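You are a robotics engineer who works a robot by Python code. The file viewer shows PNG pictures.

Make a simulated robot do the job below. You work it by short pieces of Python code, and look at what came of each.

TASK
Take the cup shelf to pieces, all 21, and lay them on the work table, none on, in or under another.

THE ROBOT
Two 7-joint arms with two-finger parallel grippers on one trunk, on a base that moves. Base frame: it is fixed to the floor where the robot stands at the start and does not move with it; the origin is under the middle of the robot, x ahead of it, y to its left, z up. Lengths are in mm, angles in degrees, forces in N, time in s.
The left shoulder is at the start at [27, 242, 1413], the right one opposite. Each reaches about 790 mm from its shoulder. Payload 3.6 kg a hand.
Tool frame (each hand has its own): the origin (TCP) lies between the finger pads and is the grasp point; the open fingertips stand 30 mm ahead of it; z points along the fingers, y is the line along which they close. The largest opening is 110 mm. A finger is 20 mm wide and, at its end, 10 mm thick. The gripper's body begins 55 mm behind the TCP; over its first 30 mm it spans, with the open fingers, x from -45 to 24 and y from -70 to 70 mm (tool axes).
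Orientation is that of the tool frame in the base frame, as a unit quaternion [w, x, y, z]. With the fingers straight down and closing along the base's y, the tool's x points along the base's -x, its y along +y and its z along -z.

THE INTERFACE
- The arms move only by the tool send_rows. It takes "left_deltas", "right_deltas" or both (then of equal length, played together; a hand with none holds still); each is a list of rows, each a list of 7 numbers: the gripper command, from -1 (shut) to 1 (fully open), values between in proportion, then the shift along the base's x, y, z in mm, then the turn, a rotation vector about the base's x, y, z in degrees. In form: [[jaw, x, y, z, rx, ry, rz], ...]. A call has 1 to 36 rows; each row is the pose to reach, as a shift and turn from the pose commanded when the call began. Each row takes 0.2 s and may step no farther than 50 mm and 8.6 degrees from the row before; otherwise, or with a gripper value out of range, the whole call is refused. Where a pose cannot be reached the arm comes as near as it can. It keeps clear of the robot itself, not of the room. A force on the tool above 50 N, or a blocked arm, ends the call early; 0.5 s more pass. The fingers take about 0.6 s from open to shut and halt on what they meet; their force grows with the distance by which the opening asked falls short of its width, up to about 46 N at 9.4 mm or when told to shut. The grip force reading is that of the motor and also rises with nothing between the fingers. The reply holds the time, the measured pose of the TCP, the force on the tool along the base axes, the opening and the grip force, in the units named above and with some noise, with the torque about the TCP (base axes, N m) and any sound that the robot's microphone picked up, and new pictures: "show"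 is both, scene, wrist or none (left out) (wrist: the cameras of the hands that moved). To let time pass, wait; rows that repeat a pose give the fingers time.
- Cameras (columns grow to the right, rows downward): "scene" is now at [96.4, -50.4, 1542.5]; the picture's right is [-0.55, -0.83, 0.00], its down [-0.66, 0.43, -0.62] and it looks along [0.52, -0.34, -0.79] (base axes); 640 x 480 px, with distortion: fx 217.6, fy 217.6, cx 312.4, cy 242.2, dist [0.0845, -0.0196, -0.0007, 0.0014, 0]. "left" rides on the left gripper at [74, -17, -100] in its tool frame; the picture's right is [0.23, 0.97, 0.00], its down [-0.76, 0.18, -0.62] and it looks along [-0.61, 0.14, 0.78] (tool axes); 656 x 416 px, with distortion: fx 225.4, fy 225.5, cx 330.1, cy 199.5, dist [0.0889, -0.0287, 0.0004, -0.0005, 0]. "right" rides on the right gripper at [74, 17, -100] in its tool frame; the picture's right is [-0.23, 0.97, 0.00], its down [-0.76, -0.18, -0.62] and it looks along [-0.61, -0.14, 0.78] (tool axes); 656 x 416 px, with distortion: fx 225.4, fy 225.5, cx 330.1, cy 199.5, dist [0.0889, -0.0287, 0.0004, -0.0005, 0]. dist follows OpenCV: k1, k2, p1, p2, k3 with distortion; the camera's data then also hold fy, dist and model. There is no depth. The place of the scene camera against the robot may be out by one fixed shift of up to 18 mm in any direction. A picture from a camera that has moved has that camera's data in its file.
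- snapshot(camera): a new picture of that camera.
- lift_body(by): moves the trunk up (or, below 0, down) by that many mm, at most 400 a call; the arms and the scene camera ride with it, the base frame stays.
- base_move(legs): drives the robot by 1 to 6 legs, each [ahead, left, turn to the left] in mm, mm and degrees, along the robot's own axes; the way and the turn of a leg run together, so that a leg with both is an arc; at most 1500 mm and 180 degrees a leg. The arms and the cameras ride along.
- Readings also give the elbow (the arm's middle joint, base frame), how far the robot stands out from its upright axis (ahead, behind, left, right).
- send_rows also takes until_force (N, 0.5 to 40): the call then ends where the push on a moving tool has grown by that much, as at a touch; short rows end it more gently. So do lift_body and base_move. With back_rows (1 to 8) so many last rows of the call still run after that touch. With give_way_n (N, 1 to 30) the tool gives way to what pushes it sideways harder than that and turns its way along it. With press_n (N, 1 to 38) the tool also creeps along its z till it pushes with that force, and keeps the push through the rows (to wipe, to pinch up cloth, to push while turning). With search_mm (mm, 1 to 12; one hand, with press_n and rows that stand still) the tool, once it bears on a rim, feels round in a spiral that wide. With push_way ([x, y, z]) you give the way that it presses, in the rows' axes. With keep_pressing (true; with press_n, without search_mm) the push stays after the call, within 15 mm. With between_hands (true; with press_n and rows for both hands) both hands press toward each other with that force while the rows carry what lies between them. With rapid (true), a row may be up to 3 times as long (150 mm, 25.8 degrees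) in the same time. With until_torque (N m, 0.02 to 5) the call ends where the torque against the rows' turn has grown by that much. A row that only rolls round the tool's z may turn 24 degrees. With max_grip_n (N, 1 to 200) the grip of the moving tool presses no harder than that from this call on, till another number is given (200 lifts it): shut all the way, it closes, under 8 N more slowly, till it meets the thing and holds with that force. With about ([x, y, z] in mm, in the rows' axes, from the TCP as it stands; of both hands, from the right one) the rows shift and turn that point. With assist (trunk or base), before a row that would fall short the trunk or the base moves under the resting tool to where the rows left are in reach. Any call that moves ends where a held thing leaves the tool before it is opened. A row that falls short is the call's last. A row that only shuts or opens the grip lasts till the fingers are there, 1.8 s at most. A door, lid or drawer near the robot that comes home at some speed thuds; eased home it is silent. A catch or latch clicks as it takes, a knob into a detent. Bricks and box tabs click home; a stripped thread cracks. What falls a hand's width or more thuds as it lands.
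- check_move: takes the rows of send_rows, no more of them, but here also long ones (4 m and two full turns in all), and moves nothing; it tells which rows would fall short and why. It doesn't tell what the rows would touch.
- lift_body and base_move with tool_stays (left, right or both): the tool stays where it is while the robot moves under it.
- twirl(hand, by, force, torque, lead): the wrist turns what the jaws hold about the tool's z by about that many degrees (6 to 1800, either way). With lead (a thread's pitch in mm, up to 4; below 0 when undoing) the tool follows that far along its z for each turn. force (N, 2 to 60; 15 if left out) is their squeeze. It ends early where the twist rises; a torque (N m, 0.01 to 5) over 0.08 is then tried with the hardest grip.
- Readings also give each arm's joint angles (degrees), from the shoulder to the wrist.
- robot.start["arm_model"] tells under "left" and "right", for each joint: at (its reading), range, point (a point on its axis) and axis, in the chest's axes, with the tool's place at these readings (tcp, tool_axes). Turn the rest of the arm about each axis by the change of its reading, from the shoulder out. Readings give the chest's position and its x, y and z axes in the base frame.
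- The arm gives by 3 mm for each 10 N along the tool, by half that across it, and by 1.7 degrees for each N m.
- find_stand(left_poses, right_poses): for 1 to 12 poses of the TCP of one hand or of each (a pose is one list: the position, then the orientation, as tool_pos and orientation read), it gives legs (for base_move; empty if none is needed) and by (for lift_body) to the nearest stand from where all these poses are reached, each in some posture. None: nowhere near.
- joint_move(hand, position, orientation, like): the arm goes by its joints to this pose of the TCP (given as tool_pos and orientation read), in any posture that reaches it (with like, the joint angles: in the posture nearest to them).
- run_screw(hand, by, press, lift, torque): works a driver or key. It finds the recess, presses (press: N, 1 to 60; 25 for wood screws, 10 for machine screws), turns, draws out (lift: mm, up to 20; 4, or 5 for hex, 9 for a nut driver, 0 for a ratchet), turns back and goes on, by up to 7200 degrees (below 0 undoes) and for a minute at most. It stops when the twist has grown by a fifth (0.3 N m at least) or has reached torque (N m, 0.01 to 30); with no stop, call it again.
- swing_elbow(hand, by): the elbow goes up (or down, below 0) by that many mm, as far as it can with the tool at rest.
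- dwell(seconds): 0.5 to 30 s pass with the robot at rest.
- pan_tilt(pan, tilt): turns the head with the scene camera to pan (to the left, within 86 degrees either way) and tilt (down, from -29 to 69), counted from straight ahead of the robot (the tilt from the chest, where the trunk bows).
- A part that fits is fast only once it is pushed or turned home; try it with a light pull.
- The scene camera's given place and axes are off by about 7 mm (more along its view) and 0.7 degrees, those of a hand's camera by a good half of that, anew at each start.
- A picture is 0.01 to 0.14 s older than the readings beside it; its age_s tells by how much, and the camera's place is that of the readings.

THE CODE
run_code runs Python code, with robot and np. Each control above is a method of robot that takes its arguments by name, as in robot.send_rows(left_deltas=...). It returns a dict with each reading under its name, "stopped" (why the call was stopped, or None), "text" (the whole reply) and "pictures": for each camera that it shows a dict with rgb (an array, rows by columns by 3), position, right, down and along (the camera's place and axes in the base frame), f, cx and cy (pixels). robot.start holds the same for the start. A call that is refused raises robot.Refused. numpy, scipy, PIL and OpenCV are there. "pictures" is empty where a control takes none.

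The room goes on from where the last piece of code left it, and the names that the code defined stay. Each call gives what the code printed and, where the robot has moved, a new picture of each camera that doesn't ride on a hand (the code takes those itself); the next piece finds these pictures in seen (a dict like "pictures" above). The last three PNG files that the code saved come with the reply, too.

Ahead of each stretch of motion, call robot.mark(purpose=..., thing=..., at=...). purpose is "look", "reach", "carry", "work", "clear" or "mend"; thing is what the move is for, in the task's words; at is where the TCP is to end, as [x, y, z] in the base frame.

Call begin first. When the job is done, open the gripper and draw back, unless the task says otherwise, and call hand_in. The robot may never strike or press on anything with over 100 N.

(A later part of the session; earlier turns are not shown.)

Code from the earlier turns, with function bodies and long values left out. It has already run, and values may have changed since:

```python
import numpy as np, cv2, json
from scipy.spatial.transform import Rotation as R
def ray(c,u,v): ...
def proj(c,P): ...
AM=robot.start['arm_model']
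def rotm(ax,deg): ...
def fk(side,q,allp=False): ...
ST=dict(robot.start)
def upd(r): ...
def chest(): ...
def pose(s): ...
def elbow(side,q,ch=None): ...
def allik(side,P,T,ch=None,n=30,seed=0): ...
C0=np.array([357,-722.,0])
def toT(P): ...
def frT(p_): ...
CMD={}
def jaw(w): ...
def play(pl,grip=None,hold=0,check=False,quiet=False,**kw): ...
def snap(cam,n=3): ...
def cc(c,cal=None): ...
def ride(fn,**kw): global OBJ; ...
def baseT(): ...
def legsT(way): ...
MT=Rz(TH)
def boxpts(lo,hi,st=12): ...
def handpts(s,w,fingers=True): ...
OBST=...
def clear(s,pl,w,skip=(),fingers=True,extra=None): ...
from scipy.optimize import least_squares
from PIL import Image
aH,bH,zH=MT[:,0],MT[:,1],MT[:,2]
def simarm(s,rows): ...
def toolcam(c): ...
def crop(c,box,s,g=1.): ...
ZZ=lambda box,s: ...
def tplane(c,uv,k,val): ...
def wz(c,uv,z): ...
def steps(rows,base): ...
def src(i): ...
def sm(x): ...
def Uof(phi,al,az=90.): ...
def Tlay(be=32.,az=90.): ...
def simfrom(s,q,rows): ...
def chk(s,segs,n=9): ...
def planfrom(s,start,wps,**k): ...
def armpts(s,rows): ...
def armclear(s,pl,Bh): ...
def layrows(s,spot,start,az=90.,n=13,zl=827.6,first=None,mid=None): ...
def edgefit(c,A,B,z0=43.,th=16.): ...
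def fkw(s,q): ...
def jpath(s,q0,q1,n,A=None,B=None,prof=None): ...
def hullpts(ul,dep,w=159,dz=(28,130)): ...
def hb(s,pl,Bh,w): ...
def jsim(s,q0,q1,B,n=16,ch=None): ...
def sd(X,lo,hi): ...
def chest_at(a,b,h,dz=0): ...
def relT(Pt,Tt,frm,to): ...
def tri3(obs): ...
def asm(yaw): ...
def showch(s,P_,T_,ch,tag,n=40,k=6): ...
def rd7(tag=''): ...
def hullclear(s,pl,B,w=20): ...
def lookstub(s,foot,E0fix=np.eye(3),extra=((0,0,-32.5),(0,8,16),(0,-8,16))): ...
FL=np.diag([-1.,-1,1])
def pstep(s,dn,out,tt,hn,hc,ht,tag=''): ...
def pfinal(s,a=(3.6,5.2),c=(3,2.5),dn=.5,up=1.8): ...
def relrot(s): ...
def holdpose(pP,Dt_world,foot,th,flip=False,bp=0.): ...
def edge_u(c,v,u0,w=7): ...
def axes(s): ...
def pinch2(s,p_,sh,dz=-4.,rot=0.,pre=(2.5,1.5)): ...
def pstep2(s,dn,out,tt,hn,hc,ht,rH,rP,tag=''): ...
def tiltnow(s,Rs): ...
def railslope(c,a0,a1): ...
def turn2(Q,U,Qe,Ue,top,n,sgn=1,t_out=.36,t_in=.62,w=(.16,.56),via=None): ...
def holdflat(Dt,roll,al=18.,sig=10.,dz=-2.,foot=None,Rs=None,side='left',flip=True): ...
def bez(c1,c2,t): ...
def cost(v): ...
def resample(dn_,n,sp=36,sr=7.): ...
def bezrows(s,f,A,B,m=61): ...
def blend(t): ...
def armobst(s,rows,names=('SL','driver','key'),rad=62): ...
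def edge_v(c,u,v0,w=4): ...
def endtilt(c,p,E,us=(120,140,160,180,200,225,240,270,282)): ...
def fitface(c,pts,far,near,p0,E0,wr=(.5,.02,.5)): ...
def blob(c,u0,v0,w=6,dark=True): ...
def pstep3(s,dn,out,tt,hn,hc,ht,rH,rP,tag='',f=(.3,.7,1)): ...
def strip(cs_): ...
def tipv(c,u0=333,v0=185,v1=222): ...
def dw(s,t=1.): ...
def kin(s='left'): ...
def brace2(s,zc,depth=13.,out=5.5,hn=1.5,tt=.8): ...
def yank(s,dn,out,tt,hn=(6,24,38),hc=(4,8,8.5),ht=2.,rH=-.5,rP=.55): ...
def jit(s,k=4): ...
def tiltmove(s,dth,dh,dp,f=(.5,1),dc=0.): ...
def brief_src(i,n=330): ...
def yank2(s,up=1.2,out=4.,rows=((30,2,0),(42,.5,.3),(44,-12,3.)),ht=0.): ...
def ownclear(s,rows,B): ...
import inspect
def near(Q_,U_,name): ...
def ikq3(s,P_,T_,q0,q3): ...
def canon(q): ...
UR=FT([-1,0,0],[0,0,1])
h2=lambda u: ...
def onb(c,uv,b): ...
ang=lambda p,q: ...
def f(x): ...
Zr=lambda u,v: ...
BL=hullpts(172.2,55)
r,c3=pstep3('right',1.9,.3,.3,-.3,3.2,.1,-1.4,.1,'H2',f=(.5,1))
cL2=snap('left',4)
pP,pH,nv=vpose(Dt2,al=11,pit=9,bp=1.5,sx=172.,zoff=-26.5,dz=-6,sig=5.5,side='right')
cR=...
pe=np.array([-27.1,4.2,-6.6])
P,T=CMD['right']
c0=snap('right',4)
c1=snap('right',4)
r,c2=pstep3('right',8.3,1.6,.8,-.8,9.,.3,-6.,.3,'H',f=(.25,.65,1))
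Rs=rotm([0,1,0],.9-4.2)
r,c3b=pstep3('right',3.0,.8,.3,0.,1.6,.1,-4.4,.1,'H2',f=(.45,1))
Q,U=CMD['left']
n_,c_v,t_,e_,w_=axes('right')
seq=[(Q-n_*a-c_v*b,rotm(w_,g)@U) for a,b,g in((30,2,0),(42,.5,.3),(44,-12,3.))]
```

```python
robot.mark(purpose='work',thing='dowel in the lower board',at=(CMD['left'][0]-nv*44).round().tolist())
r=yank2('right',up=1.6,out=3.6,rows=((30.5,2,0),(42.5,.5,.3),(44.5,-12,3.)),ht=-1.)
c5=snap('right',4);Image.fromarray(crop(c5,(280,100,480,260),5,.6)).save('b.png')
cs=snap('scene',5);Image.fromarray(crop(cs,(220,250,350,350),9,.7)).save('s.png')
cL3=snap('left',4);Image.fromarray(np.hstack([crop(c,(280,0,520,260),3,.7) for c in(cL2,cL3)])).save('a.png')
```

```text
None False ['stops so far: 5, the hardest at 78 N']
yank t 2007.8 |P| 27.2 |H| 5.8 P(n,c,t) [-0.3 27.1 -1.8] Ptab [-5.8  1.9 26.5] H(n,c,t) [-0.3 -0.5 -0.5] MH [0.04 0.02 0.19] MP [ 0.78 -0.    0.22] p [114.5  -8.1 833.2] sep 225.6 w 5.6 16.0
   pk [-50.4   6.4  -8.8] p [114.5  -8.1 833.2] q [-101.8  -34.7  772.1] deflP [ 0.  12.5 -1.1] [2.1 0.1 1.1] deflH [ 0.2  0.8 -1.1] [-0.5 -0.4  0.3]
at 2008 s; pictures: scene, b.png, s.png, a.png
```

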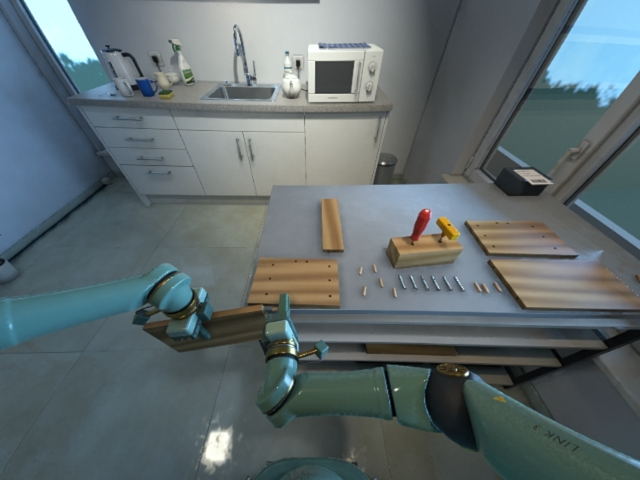

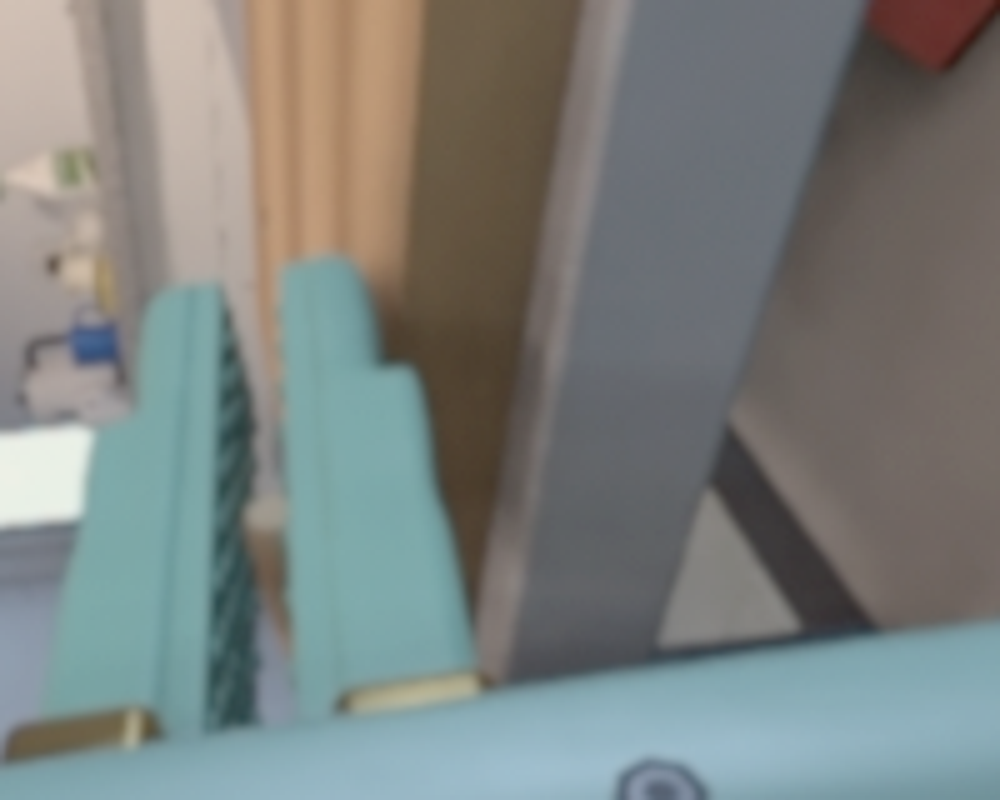

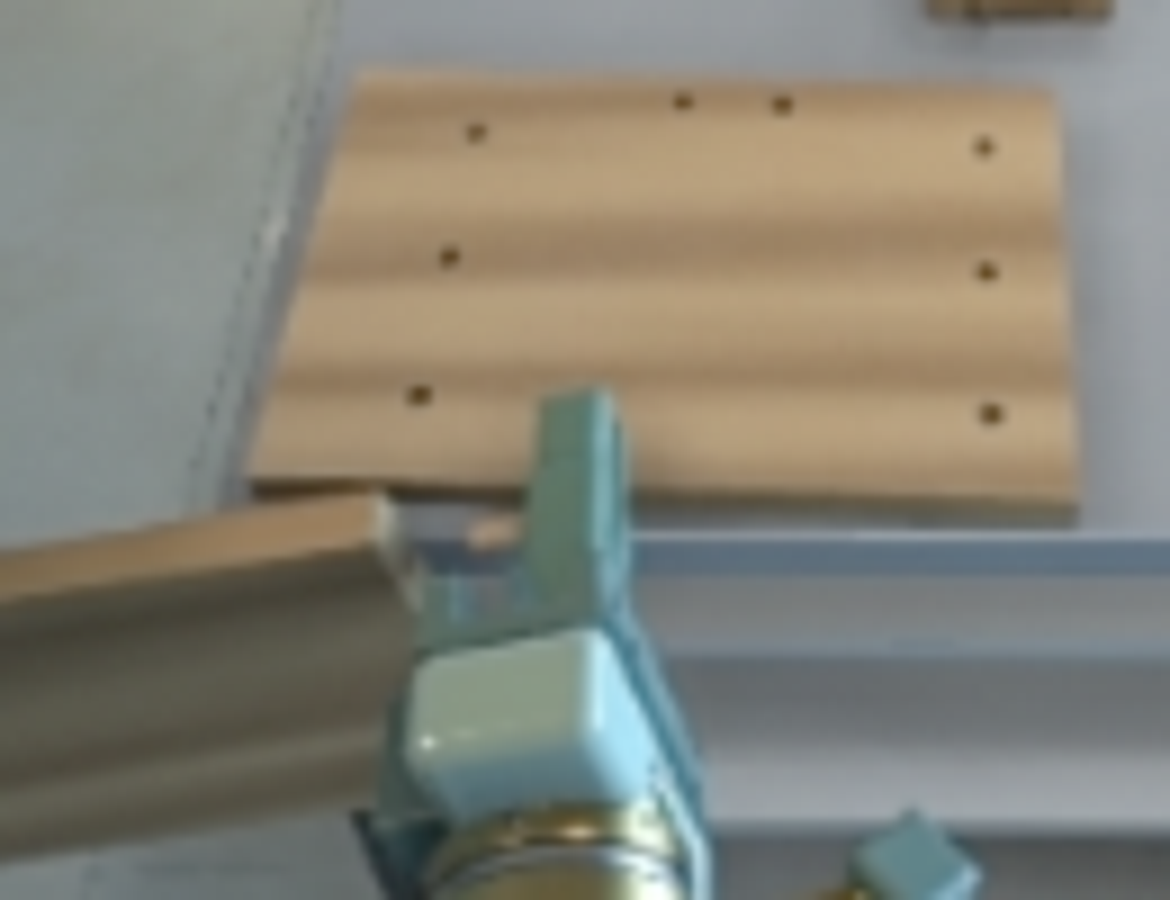

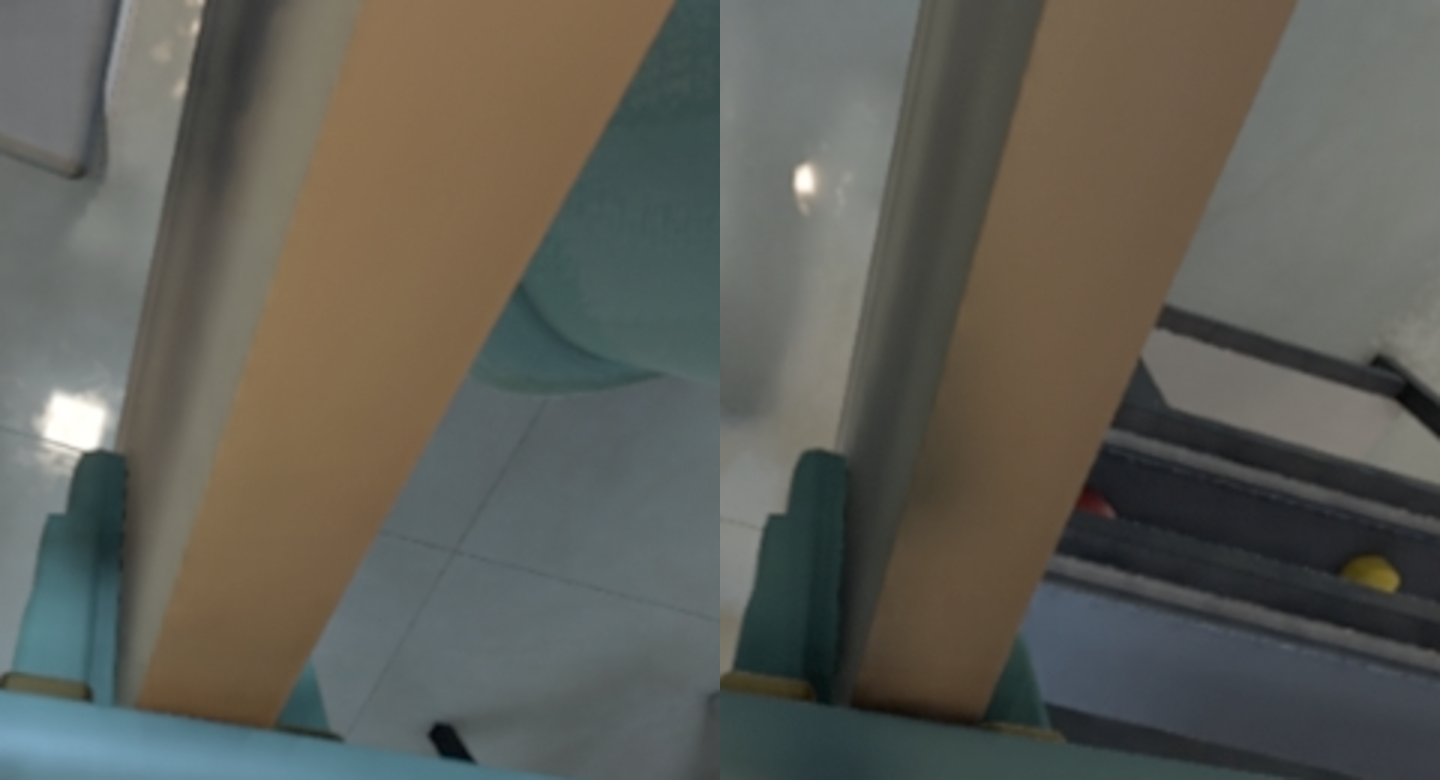

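```python
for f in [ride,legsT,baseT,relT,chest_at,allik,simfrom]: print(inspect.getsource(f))
Z3=ZZ((280,0),3)
for nm,us in(('handover',((355,0),(140,705),(665,0),(272,720))),('now',((323,0),(135,705),(577,0),(262,720)))):
    print(nm,[tplane(cL3,Z3(*u),1,y).round(1).tolist() for u,y in zip(us,(-8,-8,7,7))])
cs=snap('scene',6);Image.fromarray(crop(cs,(220,170,420,330),6,.7)).save('s.png')
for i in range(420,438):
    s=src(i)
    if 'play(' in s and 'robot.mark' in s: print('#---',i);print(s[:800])
```

```text
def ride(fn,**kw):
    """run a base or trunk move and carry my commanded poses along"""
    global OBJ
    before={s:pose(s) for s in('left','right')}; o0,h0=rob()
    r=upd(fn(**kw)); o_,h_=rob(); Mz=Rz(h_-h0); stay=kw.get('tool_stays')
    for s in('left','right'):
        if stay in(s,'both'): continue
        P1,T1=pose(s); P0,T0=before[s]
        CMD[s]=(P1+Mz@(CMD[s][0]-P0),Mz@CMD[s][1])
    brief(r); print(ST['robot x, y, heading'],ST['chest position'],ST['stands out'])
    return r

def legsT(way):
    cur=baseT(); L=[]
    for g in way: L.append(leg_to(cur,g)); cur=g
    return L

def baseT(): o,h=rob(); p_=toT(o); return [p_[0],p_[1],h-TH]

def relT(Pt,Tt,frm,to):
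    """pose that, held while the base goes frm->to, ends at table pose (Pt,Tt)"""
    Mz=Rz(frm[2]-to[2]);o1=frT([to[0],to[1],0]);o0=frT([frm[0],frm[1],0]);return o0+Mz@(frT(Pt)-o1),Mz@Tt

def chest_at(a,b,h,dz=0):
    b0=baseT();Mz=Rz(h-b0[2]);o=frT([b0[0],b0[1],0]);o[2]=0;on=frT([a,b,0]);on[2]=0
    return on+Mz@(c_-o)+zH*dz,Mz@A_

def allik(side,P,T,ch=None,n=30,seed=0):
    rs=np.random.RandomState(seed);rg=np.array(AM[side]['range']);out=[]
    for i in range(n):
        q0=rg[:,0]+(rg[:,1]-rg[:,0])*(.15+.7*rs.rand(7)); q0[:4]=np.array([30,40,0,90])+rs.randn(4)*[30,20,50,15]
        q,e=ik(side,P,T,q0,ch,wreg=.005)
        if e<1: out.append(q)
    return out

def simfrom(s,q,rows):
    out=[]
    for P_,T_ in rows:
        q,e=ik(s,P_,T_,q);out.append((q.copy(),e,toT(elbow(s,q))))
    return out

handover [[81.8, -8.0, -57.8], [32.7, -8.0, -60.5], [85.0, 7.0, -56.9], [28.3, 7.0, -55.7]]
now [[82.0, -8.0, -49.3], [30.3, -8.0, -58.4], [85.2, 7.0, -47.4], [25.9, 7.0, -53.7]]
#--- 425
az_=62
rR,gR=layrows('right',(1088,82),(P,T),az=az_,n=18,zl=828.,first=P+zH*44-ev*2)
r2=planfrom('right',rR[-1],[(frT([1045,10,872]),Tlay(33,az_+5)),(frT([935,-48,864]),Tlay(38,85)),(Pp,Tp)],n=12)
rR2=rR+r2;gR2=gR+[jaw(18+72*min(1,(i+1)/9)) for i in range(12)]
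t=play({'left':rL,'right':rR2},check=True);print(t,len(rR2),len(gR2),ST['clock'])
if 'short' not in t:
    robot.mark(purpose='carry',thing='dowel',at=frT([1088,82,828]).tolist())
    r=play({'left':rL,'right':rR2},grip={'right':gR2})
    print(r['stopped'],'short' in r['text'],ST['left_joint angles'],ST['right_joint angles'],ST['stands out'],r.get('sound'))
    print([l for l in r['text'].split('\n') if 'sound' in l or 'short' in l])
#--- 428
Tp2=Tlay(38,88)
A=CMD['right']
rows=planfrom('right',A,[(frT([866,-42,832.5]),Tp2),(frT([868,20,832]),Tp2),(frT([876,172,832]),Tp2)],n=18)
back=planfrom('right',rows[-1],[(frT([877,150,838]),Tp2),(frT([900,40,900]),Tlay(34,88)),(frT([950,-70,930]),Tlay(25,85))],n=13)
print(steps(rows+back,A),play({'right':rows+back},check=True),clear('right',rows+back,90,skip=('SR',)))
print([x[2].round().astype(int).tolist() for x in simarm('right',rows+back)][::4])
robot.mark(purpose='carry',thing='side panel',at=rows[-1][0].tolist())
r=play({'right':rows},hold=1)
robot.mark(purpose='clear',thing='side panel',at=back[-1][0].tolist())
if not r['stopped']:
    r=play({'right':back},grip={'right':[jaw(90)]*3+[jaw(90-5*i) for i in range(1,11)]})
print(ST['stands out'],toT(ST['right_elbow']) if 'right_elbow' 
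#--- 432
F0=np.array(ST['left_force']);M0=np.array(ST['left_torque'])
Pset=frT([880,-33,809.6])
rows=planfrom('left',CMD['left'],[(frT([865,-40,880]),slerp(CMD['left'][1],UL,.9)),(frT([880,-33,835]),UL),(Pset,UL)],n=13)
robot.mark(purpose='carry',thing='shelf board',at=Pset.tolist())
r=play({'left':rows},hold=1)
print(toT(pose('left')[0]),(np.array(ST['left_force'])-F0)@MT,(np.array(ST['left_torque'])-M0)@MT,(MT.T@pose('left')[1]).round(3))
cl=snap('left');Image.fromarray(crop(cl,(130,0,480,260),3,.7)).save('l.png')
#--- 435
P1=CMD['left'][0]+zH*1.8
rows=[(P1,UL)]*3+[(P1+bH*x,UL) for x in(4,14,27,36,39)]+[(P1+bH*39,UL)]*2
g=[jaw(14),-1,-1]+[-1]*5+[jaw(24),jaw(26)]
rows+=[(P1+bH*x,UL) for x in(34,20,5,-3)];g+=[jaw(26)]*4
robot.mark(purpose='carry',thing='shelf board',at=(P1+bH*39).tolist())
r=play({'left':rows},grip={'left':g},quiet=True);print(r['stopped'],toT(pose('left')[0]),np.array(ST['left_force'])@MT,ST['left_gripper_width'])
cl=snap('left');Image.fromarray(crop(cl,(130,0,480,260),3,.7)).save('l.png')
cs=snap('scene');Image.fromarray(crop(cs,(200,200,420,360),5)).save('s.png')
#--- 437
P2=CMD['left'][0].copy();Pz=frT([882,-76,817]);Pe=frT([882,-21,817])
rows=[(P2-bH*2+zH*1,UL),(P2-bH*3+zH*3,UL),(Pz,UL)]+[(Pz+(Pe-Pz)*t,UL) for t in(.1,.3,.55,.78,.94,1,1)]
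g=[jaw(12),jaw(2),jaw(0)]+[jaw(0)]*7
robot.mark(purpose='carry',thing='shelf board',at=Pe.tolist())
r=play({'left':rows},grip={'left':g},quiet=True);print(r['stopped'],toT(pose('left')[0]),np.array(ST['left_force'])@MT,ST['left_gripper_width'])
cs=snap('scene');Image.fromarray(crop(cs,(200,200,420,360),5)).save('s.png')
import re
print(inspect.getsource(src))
at 2008 s; pictures: s.png
```

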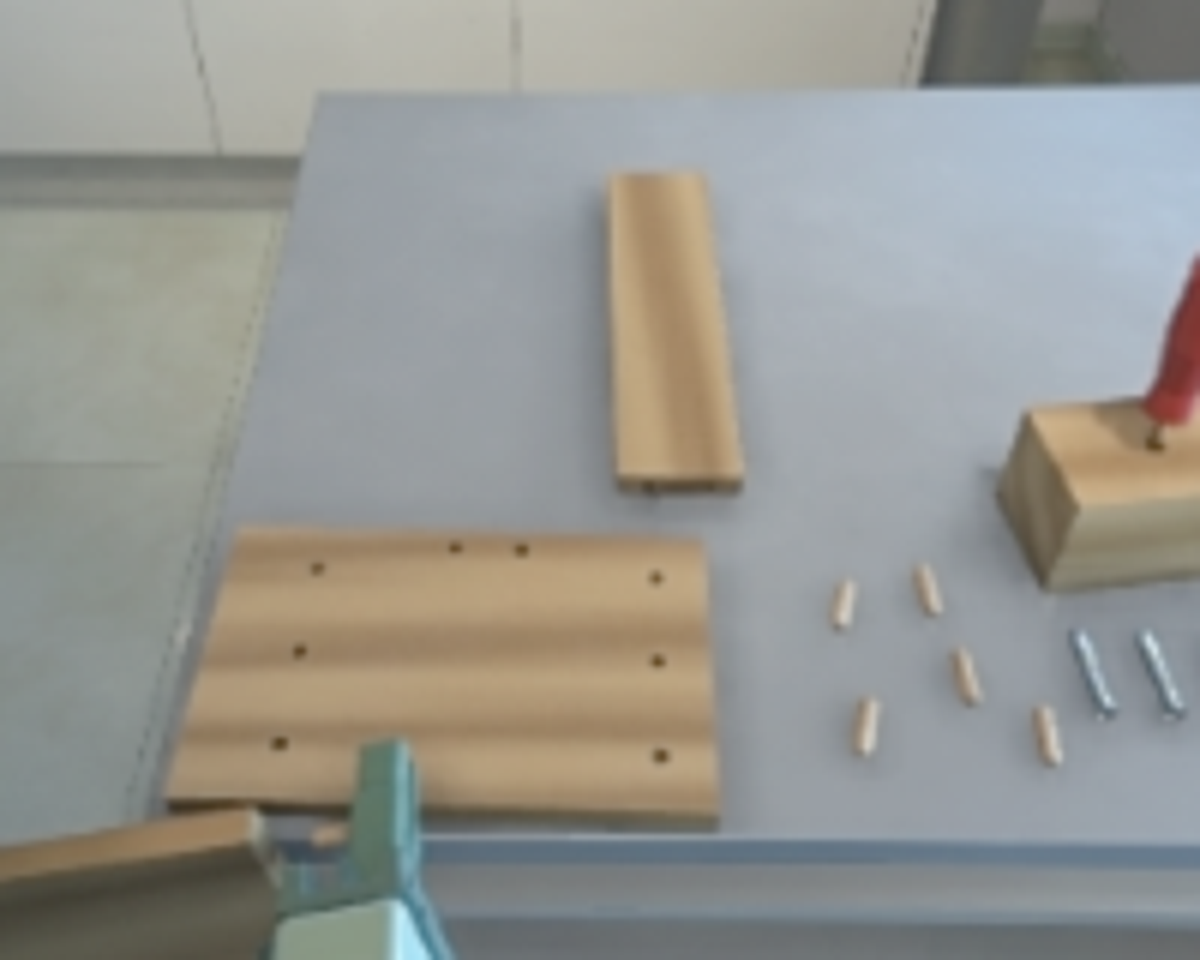

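```python
Z6=ZZ((220,170),6);print('left edge',[(wz(cs,Z6(*u),801)+[6.5,6,0]).round().tolist() for u in((318,95),(265,330),(228,500),(165,780))],'rail',[(wz(cs,Z6(*u),817)+[6.5,6,0]).round().tolist() for u in((617,477),(742,475),(610,173),(705,173))],'dowels',[(wz(cs,Z6(*u),805)+[6.5,6,0]).round().tolist() for u in((845,603),(929,590),(966,676),(866,726),(1047,736))])
c_,A_=chest();Rs=rotm([0,1,0],-7.2);E2=np.array([0,0,-56.5])
BL=(boxpts([-172.2,-8,0],[125.8,8,159],12))@Rs.T+E2
rg=np.array(AM['left']['range']);qL=np.array(ST['left_joint angles']);print(qL)
UF=Uof(0,0,7.2)@FL;print((MT.T@UF).round(2),(MT.T@UF@Rs).round(2))
for bs in((-440,-60,40),(-440,-60,20),(-450,20,45),(-450,20,25),(-455,60,5)):
    ch=chest_at(*bs);print(bs)
    for q3 in(-40,-65,-90):
        out=[]
        for seed in([50,40,-60,90,-47,48,-11],[20,20,-60,90,-60,-60,40]):
            res=[]
            for Pt in([-36,372,809],[-100,372,809]):
                Pc=ch[1].T@(frT(Pt)-ch[0]);Tc=ch[1].T@UF
                def f(q):
                    p_,t_=fk('left',q);return np.r_[p_-Pc,np.degrees(R.from_matrix(t_@Tc.T).as_rotvec())*3,(q[2]-q3)]
                s_=least_squares(f,np.array(seed,float),max_nfev=80);res.append((s_.x,np.linalg.norm(s_.fun)))
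            out.append('%s e%.0f q4 %.0f ez %.0f'%(res[0][0].round().astype(int).tolist(),res[0][1],res[1][0][3],toT(elbow('left',res[0][0],ch))[2]))
        print('    ',*out,sep='  |  ')
```

```text
left edge [[-4.0, 631.0, 801.0], [-2.0, 349.0, 801.0], [1.0, 203.0, 801.0], [4.0, 29.0, 801.0]] rail [[220.0, 208.0, 817.0], [290.0, 211.0, 817.0], [223.0, 504.0, 817.0], [291.0, 505.0, 817.0]] dowels [[337.0, 131.0, 805.0], [383.0, 140.0, 805.0], [390.0, 87.0, 805.0], [336.0, 58.0, 805.0], [421.0, 54.0, 805.0]]
[  63.3   52.6  -91.8   94.5 -130.1   72.7  119.7]
[[-0.13  0.    0.99]
 [ 0.99  0.    0.13]
 [ 0.    1.    0.  ]] [[-0.  0.  1.]
 [ 1.  0. -0.]
 [ 0.  1.  0.]]
(-440, -60, 40)
      |  [28, 11, -40, 58, -165, -24, 110] e0 q4 73 ez 935  |  [28, 11, -40, 58, -165, -24, 110] e0 q4 73 ez 935
      |  [37, 18, -65, 58, -117, -32, 85] e0 q4 73 ez 960  |  [37, 18, -65, 58, -117, -32, 85] e0 q4 73 ez 960
      |  [49, 20, -90, 58, -86, -45, 81] e0 q4 73 ez 992  |  [49, 20, -90, 58, -86, -45, 81] e0 q4 73 ez 992
(-440, -60, 20)
      |  [13, 35, -40, 79, -107, -33, 71] e0 q4 88 ez 954  |  [13, 35, -40, 79, -107, -33, 71] e0 q4 88 ez 954
      |  [26, 43, -65, 79, -81, -49, 69] e0 q4 88 ez 988  |  [26, 43, -65, 79, -81, -49, 69] e0 q4 88 ez 988
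      |  [42, 45, -90, 79, -64, -63, 74] e0 q4 88 ez 1019  |  [42, 45, -90, 79, -64, -63, 74] e0 q4 88 ez 1019
(-450, 20, 45)
      |  [24, -1, -40, 58, -171, -21, 102] e0 q4 74 ez 925  |  [24, -1, -40, 58, -2, 21, -88] e0 q4 74 ez 925
      |  [34, 7, -65, 58, -115, -29, 72] e0 q4 74 ez 944  |  [34, 7, -65, 58, -115, -29, 72] e0 q4 74 ez 944
      |  [46, 10, -90, 58, -82, -44, 68] e0 q4 74 ez 974  |  [46, 10, -90, 58, -82, -44, 68] e0 q4 74 ez 974
(-450, 20, 25)
      |  [13, 21, -40, 80, -109, -27, 57] e0 q4 90 ez 923  |  [13, 21, -40, 80, -109, -27, 57] e0 q4 90 ez 923
      |  [26, 30, -65, 80, -80, -46, 54] e0 q4 90 ez 954  |  [26, 30, -65, 80, -80, -46, 54] e0 q4 90 ez 954
      |  [42, 33, -90, 80, -60, -63, 61] e0 q4 90 ez 989  |  [42, 33, -90, 80, -60, -63, 61] e0 q4 90 ez 989
(-455, 60, 5)
      |  [0, 36, -40, 94, -78, -53, 49] e0 q4 101 ez 952  |  [0, 36, -40, 94, -78, -53, 49] e0 q4 101 ez 952
      |  [15, 45, -65, 94, -59, -73, 57] e0 q4 101 ez 981  |  [15, 45, -65, 94, -59, -73, 57] e0 q4 101 ez 981
      |  [32, 48, -90, 94, -43, -89, 66] e0 q4 101 ez 1007  |  [32, 48, -90, 94, -43, -89, 66] e0 q4 101 ez 1007
at 2008 s; pictures: none, as the robot has not moved
```

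```python
OBST['dowel5']=([376,122,801],[388,157,809]);OBST['SLflat']=([11,4,801],[267,173,817])
o_,d_=ray(cc(cs),310,457);print('front of my own body along the ray',[(round(z),round(toT(o_+d_*(z-o_[2])/d_[2])[1]+457)) for z in(0,200,400,600,800,1000)])
BS=[-440,-70,18];L_=legsT([BS]);print(L_)
b0=baseT();x_,y_,th_=L_[0];pts=[];p=np.array(b0[:2]);
for i in range(200):
    h_=np.radians(b0[2]+th_*(i+.5)/200);p=p+np.array([np.cos(h_)*x_-np.sin(h_)*y_,np.sin(h_)*x_+np.cos(h_)*y_])/200;pts.append([*p,np.degrees(h_)])
pts=np.array(pts);dist=np.hypot(np.minimum(pts[:,0],0),np.minimum(pts[:,1],0));print(pts[-1].round(),dist.min().round())
P,T=CMD['right'];Q,U=CMD['left'];Pm,Tm=pose('right')
Qe,Ue=relT([-150,372,900],UF,b0,BS);print(toT(Qe).round(),(MT.T@Ue).round(2))
q1,e=ikq3('left',Qe,Ue,[42,45,-90,79,-64,-63,74],-85);print(q1.round(),e)
qL=np.array(ST['left_joint angles'])
def bez(*qs):
    from math import comb
    n=len(qs)-1;return lambda t:sum(comb(n,i)*t**i*(1-t)**(n-i)*np.array(q,float) for i,q in enumerate(qs))
dn_=bezrows('left',bez(qL,q1),(Q,U),(Qe,Ue));rows=resample(dn_,24)
print([toT(p).round().astype(int).tolist() for p,_ in rows[1::3]],[min([v[0] for v in clear('left',[x],16,extra=BL).values()]+[40]) for x in rows],steps(rows,(Q,U)))
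```

```text
front of my own body along the ray [(0, 195), (200, 190), (400, 186), (600, 181), (800, 176), (1000, 172)]
[[-59.183021947553705, 785.8379715286023, -71.96850674895228]]
[-440.  -70.   18.] 408.0
[-143.  -45.  900.] [[-0.98  0.    0.19]
 [ 0.19  0.    0.98]
 [ 0.    1.    0.  ]]
[ 30.  73. -85. 114. -60. -72.  68.] 4.1001656100553383e-13
[[-97, -35, 769], [-71, -40, 764], [-40, -42, 771], [-25, -39, 794], [-36, -32, 826], [-70, -29, 858], [-116, -36, 886], [-142, -44, 899]] [14, 18, 25, 32, 37, 33, 26, 15, 2, -7, -18, -23, -25, -13, -11, 0, 20, 39, 40, 40, 40, 40, 40, 40] (19, np.float64(6.3))
at 2008 s; pictures: none, as the robot has not moved
```

```python
Hh=np.concatenate([handpts('left',16,True),BL]);Hh=Hh[::3]
def clr(rows):
    out=[]
    for p,t_ in rows:
        X=((Hh@t_.T+p)-C0)@MT;out.append(min(sd(X,*OBST[k]).min() for k in('table','shelves','SLflat')))
    return np.array(out)
res=[]
for d1 in(-15,0,15):
  for d2 in(10,25,40):
    for d4 in(0,15,30):
        qm=(qL+q1)/2+[d1,d2,0,d4,0,0,0];rows=bezrows('left',bez(qL,qm,q1),(Q,U),(Qe,Ue),m=21);c=clr(rows[2:])
        res.append((round(sum(np.linalg.norm(b[0]-a[0]) for a,b in zip(rows[:-1],rows[1:]))),round(c.min()),d1,d2,d4))
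print(sorted([x for x in res if x[1]>=16])[:8])
_,_,d1,d2,d4=sorted([x for x in res if x[1]>=18])[0];qm=(qL+q1)/2+[d1,d2,0,d4,0,0,0]
sw=resample(bezrows('left',bez(qL,qm,q1),(Q,U),(Qe,Ue)),27)
un=[(P+(Pm-P)*.5,T),(Pm+zH*2,T)]
lay,gl=layrows('right',(301,82),un[-1],az=95,n=15,zl=827.2,first=Pm+zH*24+bH*6+aH*18,mid=frT([272,62,872]))
Ppark=frT([400,-110,950]);Tpark=Tlay(32,90)
back=planfrom('right',lay[-1],[(frT([315,45,875]),lay[-1][1]),(Ppark,Tpark)],n=12)
pr=un+lay+back;gR=[-1]*2+gl+[jaw(18+42*min(1,(i+1)/9)) for i in range(12)]
pL=[(Q,U)]*2+sw;pL+=[pL[-1]]*(len(pr)-len(pL));pl={'left':pL,'right':pr};t=play(pl,check=True);h=hullclear('right',pl,BL,20)
cl_=[min([v[0] for v in clear('left',[x],16,extra=BL).values()]+[40]) for x in pL];cr_=clear('right',pr[3:23],14);ac=armclear('right',pl,BL)
print(len(pr),steps(pr,(P,T)),steps(pL,(Q,U)),t,'\n',h,'\n',cl_,cr_,clear('right',pr[23:],40),min(ac),min(ownclear('left',pL,BL)))
print([toT(p).round().astype(int).tolist() for p,_ in sw[2::3]]);print([toT(p-t_[:,0]*33-t_[:,2]*7).round().astype(int).tolist() for p,t_ in pr[9:17]])
for q,e,el in simarm('left',pL)[4::4]: print(q.round(),np.round(e,1),el.round())
```

```text
[(173, 22, 0, 25, 0), (181, 18, 0, 25, 15), (186, 41, 0, 40, 15), (213, 45, 0, 40, 30), (230, 24, 15, 40, 30), (252, 37, -15, 25, 0), (259, 36, -15, 25, 15), (260, 28, 0, 40, 0)]
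35 (25, np.float64(7.1)) (9, np.float64(4.9)) right hand would fall short: row 33, 34, 35 (row 33: joint 4 at its end (1 is at the shoulder); short by 20.0 mm and 0.0 degrees; the last pose is in reach with the trunk moved by 50.0 mm; with assist the robot looks for a place from which the rows are in reach) 
 [36, 37, 36, 41, 54, 75, 98, 120, 139, 154, 167, 176, 182, 187, 193, 193, 192, 192, 191, 191, 190, 189, 189, 189, 193, 199, 210, 224, 239, 256, 273, 291, 308, 319, 323] 
 [12, 12, 13, 16, 21, 27, 34, 38, 39, 39, 38, 36, 29, 23, 20, 17, 19, 22, 25, 29, 35, 40, 40, 40, 40, 40, 40, 40, 40, 40, 40, 40, 40, 40, 40] {'table': (2, 17), 'SLflat': (11, 18), 'dowel3': (12, 13), 'dowel4': (15, 17), 'shelves': (24, 17), 'dowel2': (34, 17)} {'SLflat': (8, 0), 'dowel4': (21, 0), 'table': (22, 0), 'dowel3': (24, 0)} 125 72
[[-111, -37, 768], [-128, -45, 767], [-139, -46, 778], [-144, -43, 798], [-145, -37, 824], [-146, -33, 852], [-146, -34, 878], [-144, -41, 895], [-143, -45, 900]]
[[209, 22, 845], [229, 28, 845], [249, 35, 846], [268, 42, 843], [285, 50, 832], [298, 56, 822], [303, 59, 810], [303, 59, 803]]
[  61.   55.  -90.   95. -128.   67.  117.] 0.0 [-298. -234. 1098.]
[  52.   65.  -85.   98. -117.   44.  108.] 0.0 [-328. -282. 1107.]
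[  45.   72.  -82.  102. -104.   17.   98.] 0.0 [-346. -319. 1121.]
[ 38.  76. -81. 105. -92.  -8.  90.] 0.0 [-354. -339. 1130.]
[ 31.  77. -78. 109. -79. -34.  80.] 0.0 [-355. -351. 1127.]
[ 24.  74. -76. 112. -67. -58.  71.] 0.0 [-350. -356. 1110.]
[ 22.  72. -75. 114. -63. -68.  67.] 0.0 [-346. -359. 1099.]
[ 22.  72. -75. 114. -63. -68.  67.] 0.0 [-346. -359. 1099.]
at 2008 s; pictures: scene
```

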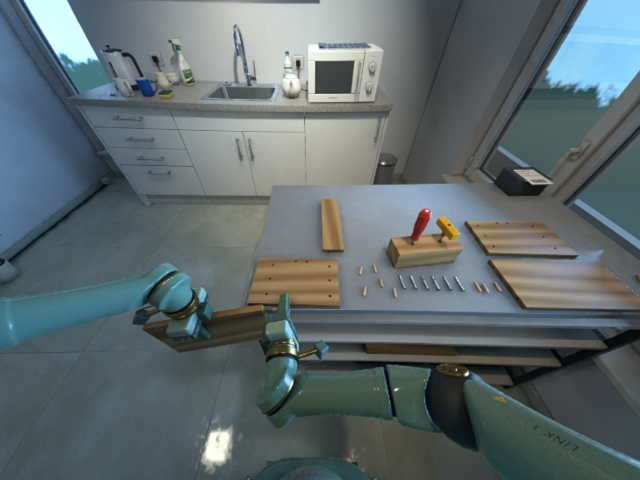

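```python
Ppark=frT([370,-35,905])
back=planfrom('right',lay[-1],[(frT([315,48,872]),lay[-1][1]),(Ppark,Tpark)],n=9)
pr=un+lay+back;gR=[-1]*2+gl+[jaw(18+52*min(1,max(0,i)/7)) for i in range(9)]
pL=[(Q,U)]*2+sw;pL+=[pL[-1]]*(len(pr)-len(pL));pl={'left':pL,'right':pr};t=play(pl,check=True);print(t,len(pr),len(gR),steps(pr,(P,T)),[clear('right',[x],18+52*min(1,i/7)) for i,x in enumerate(back[:4])])
if 'short' not in t:
    k=23;robot.mark(purpose='carry',thing='dowel',at=frT([301,82,827]).round().tolist())
    r=play({'left':pL[:k],'right':pr[:k]},grip={'right':gR[:k]},quiet=True);print(r['stopped'],'short' in r['text'],[l for l in r['text'].split('\n') if 'sound' in l]);cA=snap('right',3)
    Image.fromarray(crop(cA,(0,0,656,416),2,.8)).save('b.png')
    if not r['stopped'] and 'short' not in r['text']:
        robot.mark(purpose='clear',thing='dowel',at=Ppark.round().tolist())
        r=play({'left':pL[k:],'right':pr[k:]},grip={'right':gR[k:]},quiet=True);print(r['stopped'],'short' in r['text'],ST['right_joint angles'],ST['left_joint angles'],ST['stands out'])
    rd7();cs=snap('scene',6);Image.fromarray(crop(cs,(160,170,640,380),3,.8)).save('s.png')
```

```text
every row is in reach 32 32 (21, np.float64(7.1)) [{'SLflat': (17, 0), 'table': (22, 0), 'dowel4': (24, 0), 'dowel3': (25, 0)}, {'SLflat': (24, 0), 'dowel3': (27, 0), 'table': (33, 0), 'dowel4': (37, 0)}, {'SLflat': (36, 0), 'dowel3': (37, 0)}, {}]
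None False []
None False [78.5, 45.8, -121.7, 132.9, 23.7, -104.8, -34.3] [24.9, 72.5, -79.2, 114.3, -61.5, -69.6, 66.6] [454.0, 304.0, 599.0, 521.0]
 2015.5 R [-0.5  1.1 -0.3] [0.01 0.   0.02] L [ 0.4  0.6 -4.7] [-0.09  0.19  0.02] pR [371.6 -36.2 905.6] pL [-142.8  -45.   898.2] w 16.0 69.9
at 2016 s; pictures: scene, b.png, s.png
```

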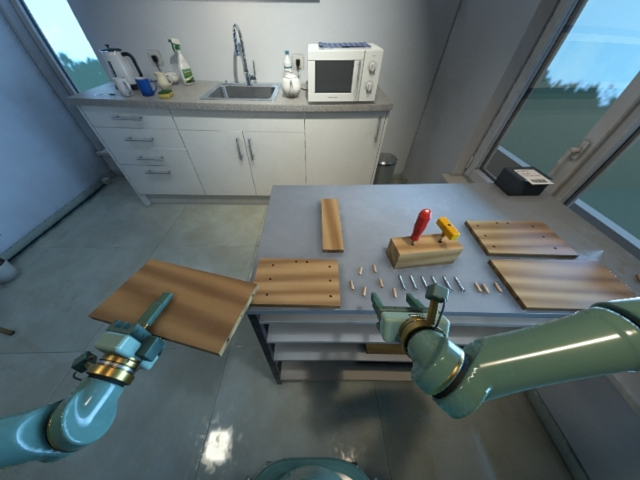

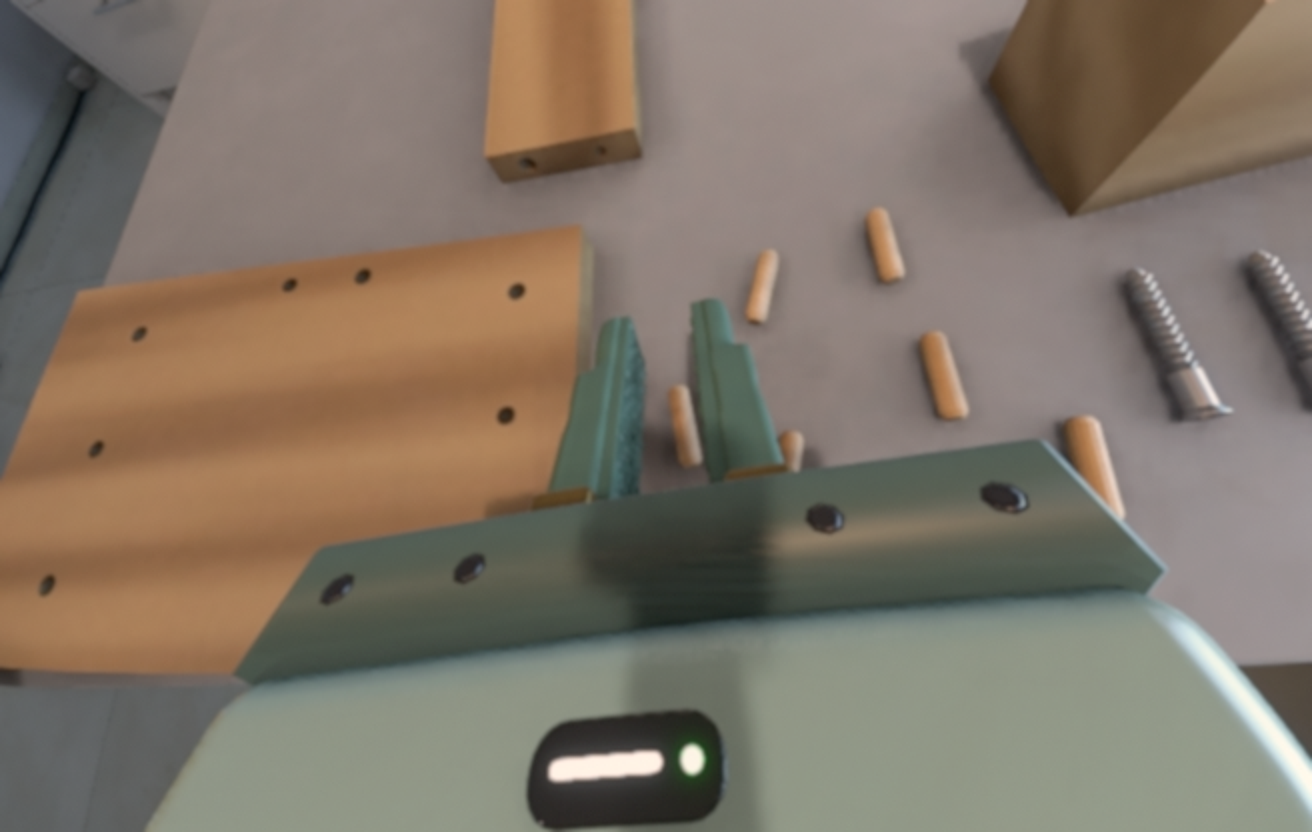

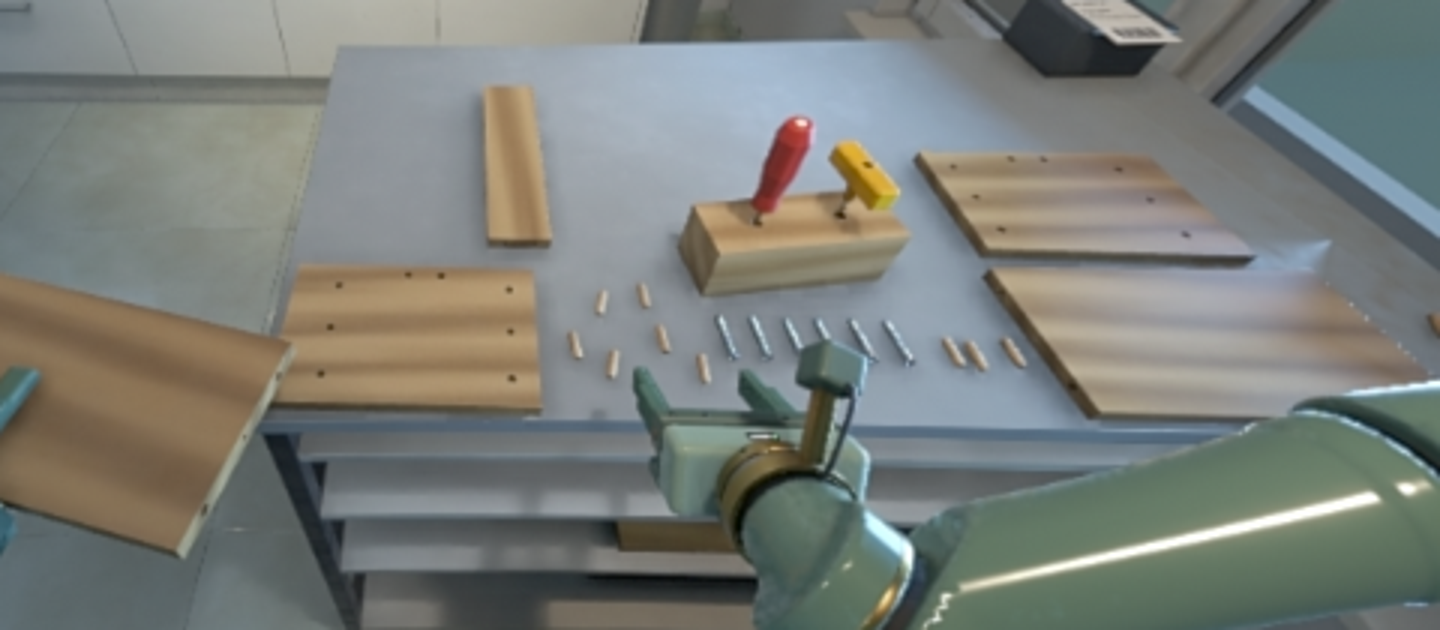

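```python
Qh_=frT([274.5,-33.2,1035.8]);C=toolcam(cR)
for nm,u in(('dining table leg',(520,503)),('leg2',(383,372)),('stool',(778,303)),('plant',(841,255)),('counter',(1110,245))):
    o,d=ray(C,u[0]/2+2.9,u[1]/2+2.4);o=Qh_+UR@o;d=UR@d;print(nm,toT(o+d*(0-o[2])/d[2]).round())
print([wz(cs,u,0).round().tolist() for u in((0,478),(0,400),(0,335),(10,280),(150,205),(265,205),(200,478))])
cL=snap('left',3);Image.fromarray(crop(cL,(0,0,656,416),2,.8)).save('a.png')
print(ST['stands out'],toT(ST['left_elbow']).round(),toT(ST['right_elbow']).round())
```

```text
dining table leg [-580. -743.    0.]
leg2 [-1637. -1783.     0.]
stool [-1535.   311.     0.]
plant [-1872.   688.     0.]
counter [-1442.  1551.     0.]
[[-1084.0, -318.0, 0.0], [-1324.0, -48.0, 0.0], [-1616.0, 267.0, 0.0], [-1904.0, 646.0, 0.0], [-1434.0, 1531.0, 0.0], [-312.0, 1565.0, 0.0], [-273.0, -318.0, 0.0]]
[454.0, 304.0, 599.0, 521.0] [-344. -353. 1103.] [ 635. -175. 1127.]
at 2016 s; pictures: a.png
```

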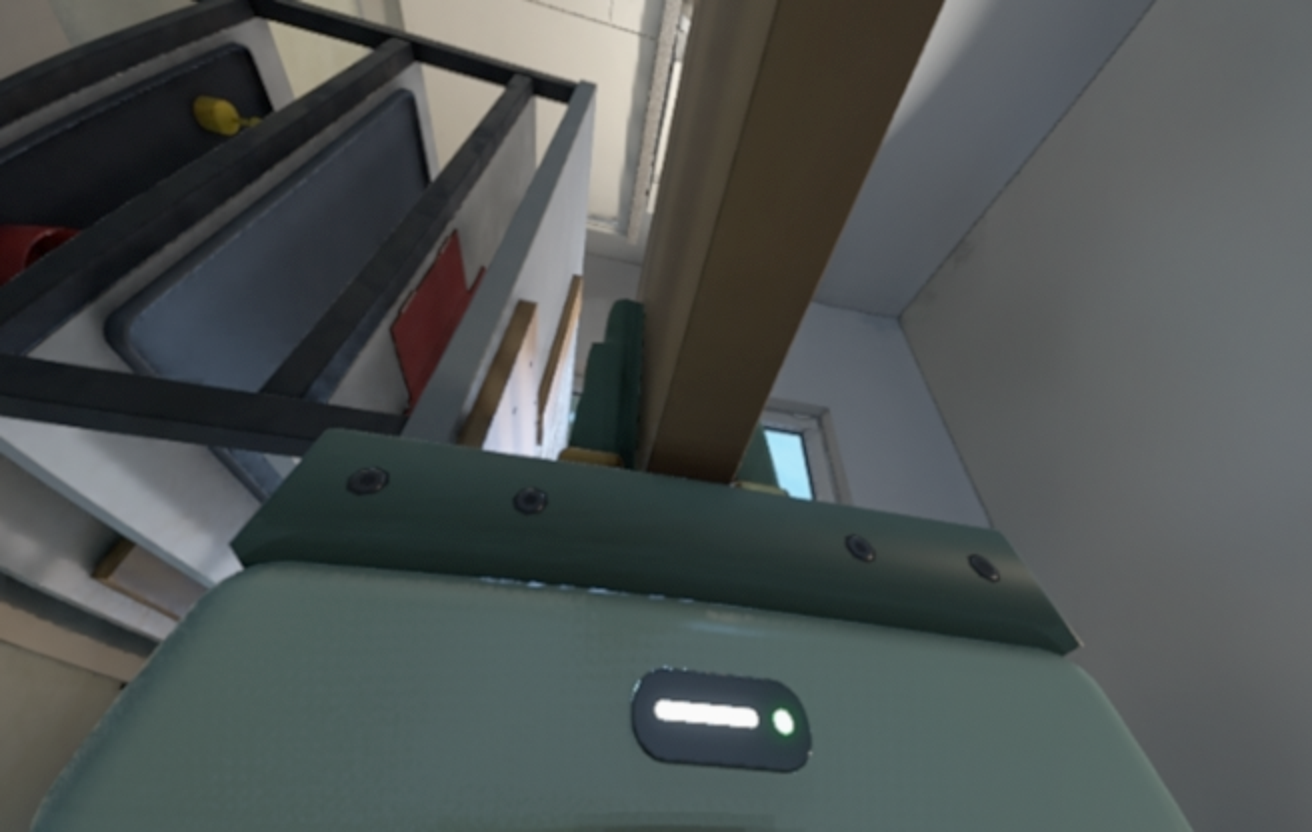

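```python
robot.mark(purpose='look',thing='floor beside the work table',at=pose('left')[0].round().tolist())
r=upd(robot.pan_tilt(pan=85,tilt=52));cF=snap('scene',4)
im=Image.fromarray(crop(cF,(0,0,640,480),2,.8));from PIL import ImageDraw
d=ImageDraw.Draw(im)
for x,y,h_ in pts[[60,100,140,199]]:
    for z,col in((0,'red'),):
        W=np.array([frT([x+380*np.cos(t),y+380*np.sin(t),z]) for t in np.linspace(0,2*np.pi,60)]);ok=((W-cF['position'])@cF['along'])>200
        for u,v in proj(cc(cF),W[ok])*2: d.ellipse([u-2,v-2,u+2,v+2],fill=col)
im.save('s.png')
```

```text
at 2018 s; pictures: scene, s.png
```

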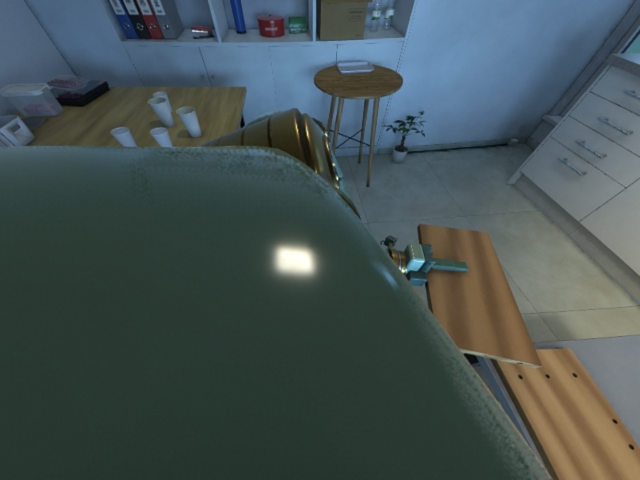

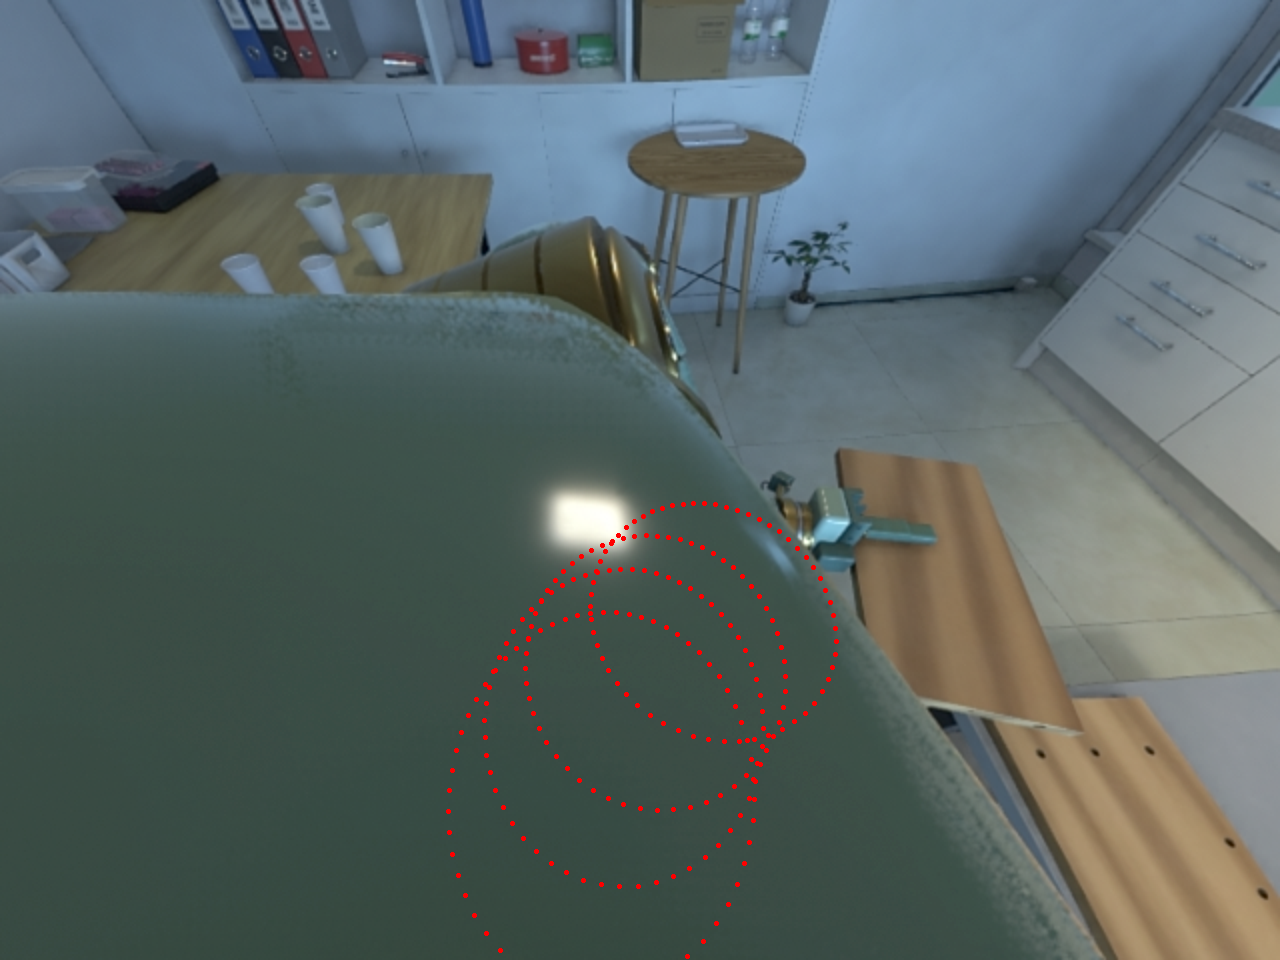

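```python
def rz(u,z):
    o,d=ray(C,u[0]/2+2.9,u[1]/2+2.4);o=Qh_+UR@o;d=UR@d;return toT(o+d*(z-o[2])/d[2]).round()[:2]
for z in(680,720,760):
    print(z,'hand: corner',rz((410,322),z),'near edge',rz((325,338),z),'right edge',rz((457,278),z),'cup foot',rz((372,266),z),'| scene: far corner',wz(cF,(246,87.5),z).round()[:2],'right edge',wz(cF,(239,127.5),z).round()[:2],'cups',[wz(cF,h2(u),z).round()[:2].tolist() for u in((391,270),(337,249))])
print('stool foot',wz(cF,h2((737,372)),0).round())
for corner in((-560,-620),(-520,-680),(-600,-560)):
    print(corner,np.hypot(np.maximum(pts[:,0]-corner[0],0),np.maximum(pts[:,1]-corner[1],0)).min().round())
print(robot.start.keys())
```

```text
680 hand: corner [-631. -747.] near edge [-638. -982.] right edge [-865. -706.] cup foot [-1151. -1122.] | scene: far corner [-1943.  -734.] right edge [-1328.  -723.] cups [[-1251.0, -963.0], [-1377.0, -1144.0]]
720 hand: corner [-538. -680.] near edge [-545. -893.] right edge [-751. -643.] cup foot [-1010. -1020.] | scene: far corner [-1821.  -714.] right edge [-1243.  -703.] cups [[-1170.0, -928.0], [-1288.0, -1099.0]]
760 hand: corner [-446. -613.] near edge [-452. -805.] right edge [-637. -580.] cup foot [-870. -919.] | scene: far corner [-1698.  -693.] right edge [-1157.  -682.] cups [[-1089.0, -894.0], [-1200.0, -1054.0]]
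stool foot [-1569.   285.     0.]
(-560, -620) 427.0
(-520, -680) 448.0
(-600, -560) 411.0
dict_keys(['stopped', 'text', 'clock', 'left_tool_pos', 'left_orientation', 'left_force', 'left_torque', 'left_gripper_width', 'left_grasp_force', 'left_joint angles', 'left_elbow', 'right_tool_pos', 'right_orientation', 'right_force', 'right_torque', 'right_gripper_width', 'right_grasp_force', 'right_joint angles', 'right_elbow', 'trunk travel left (down, up)', 'robot x, y, heading', 'stands out', 'chest position', 'chest axes', 'head pan, tilt', 'pictures', 'arm_model'])
at 2018 s; pictures: none, as the robot has not moved
```

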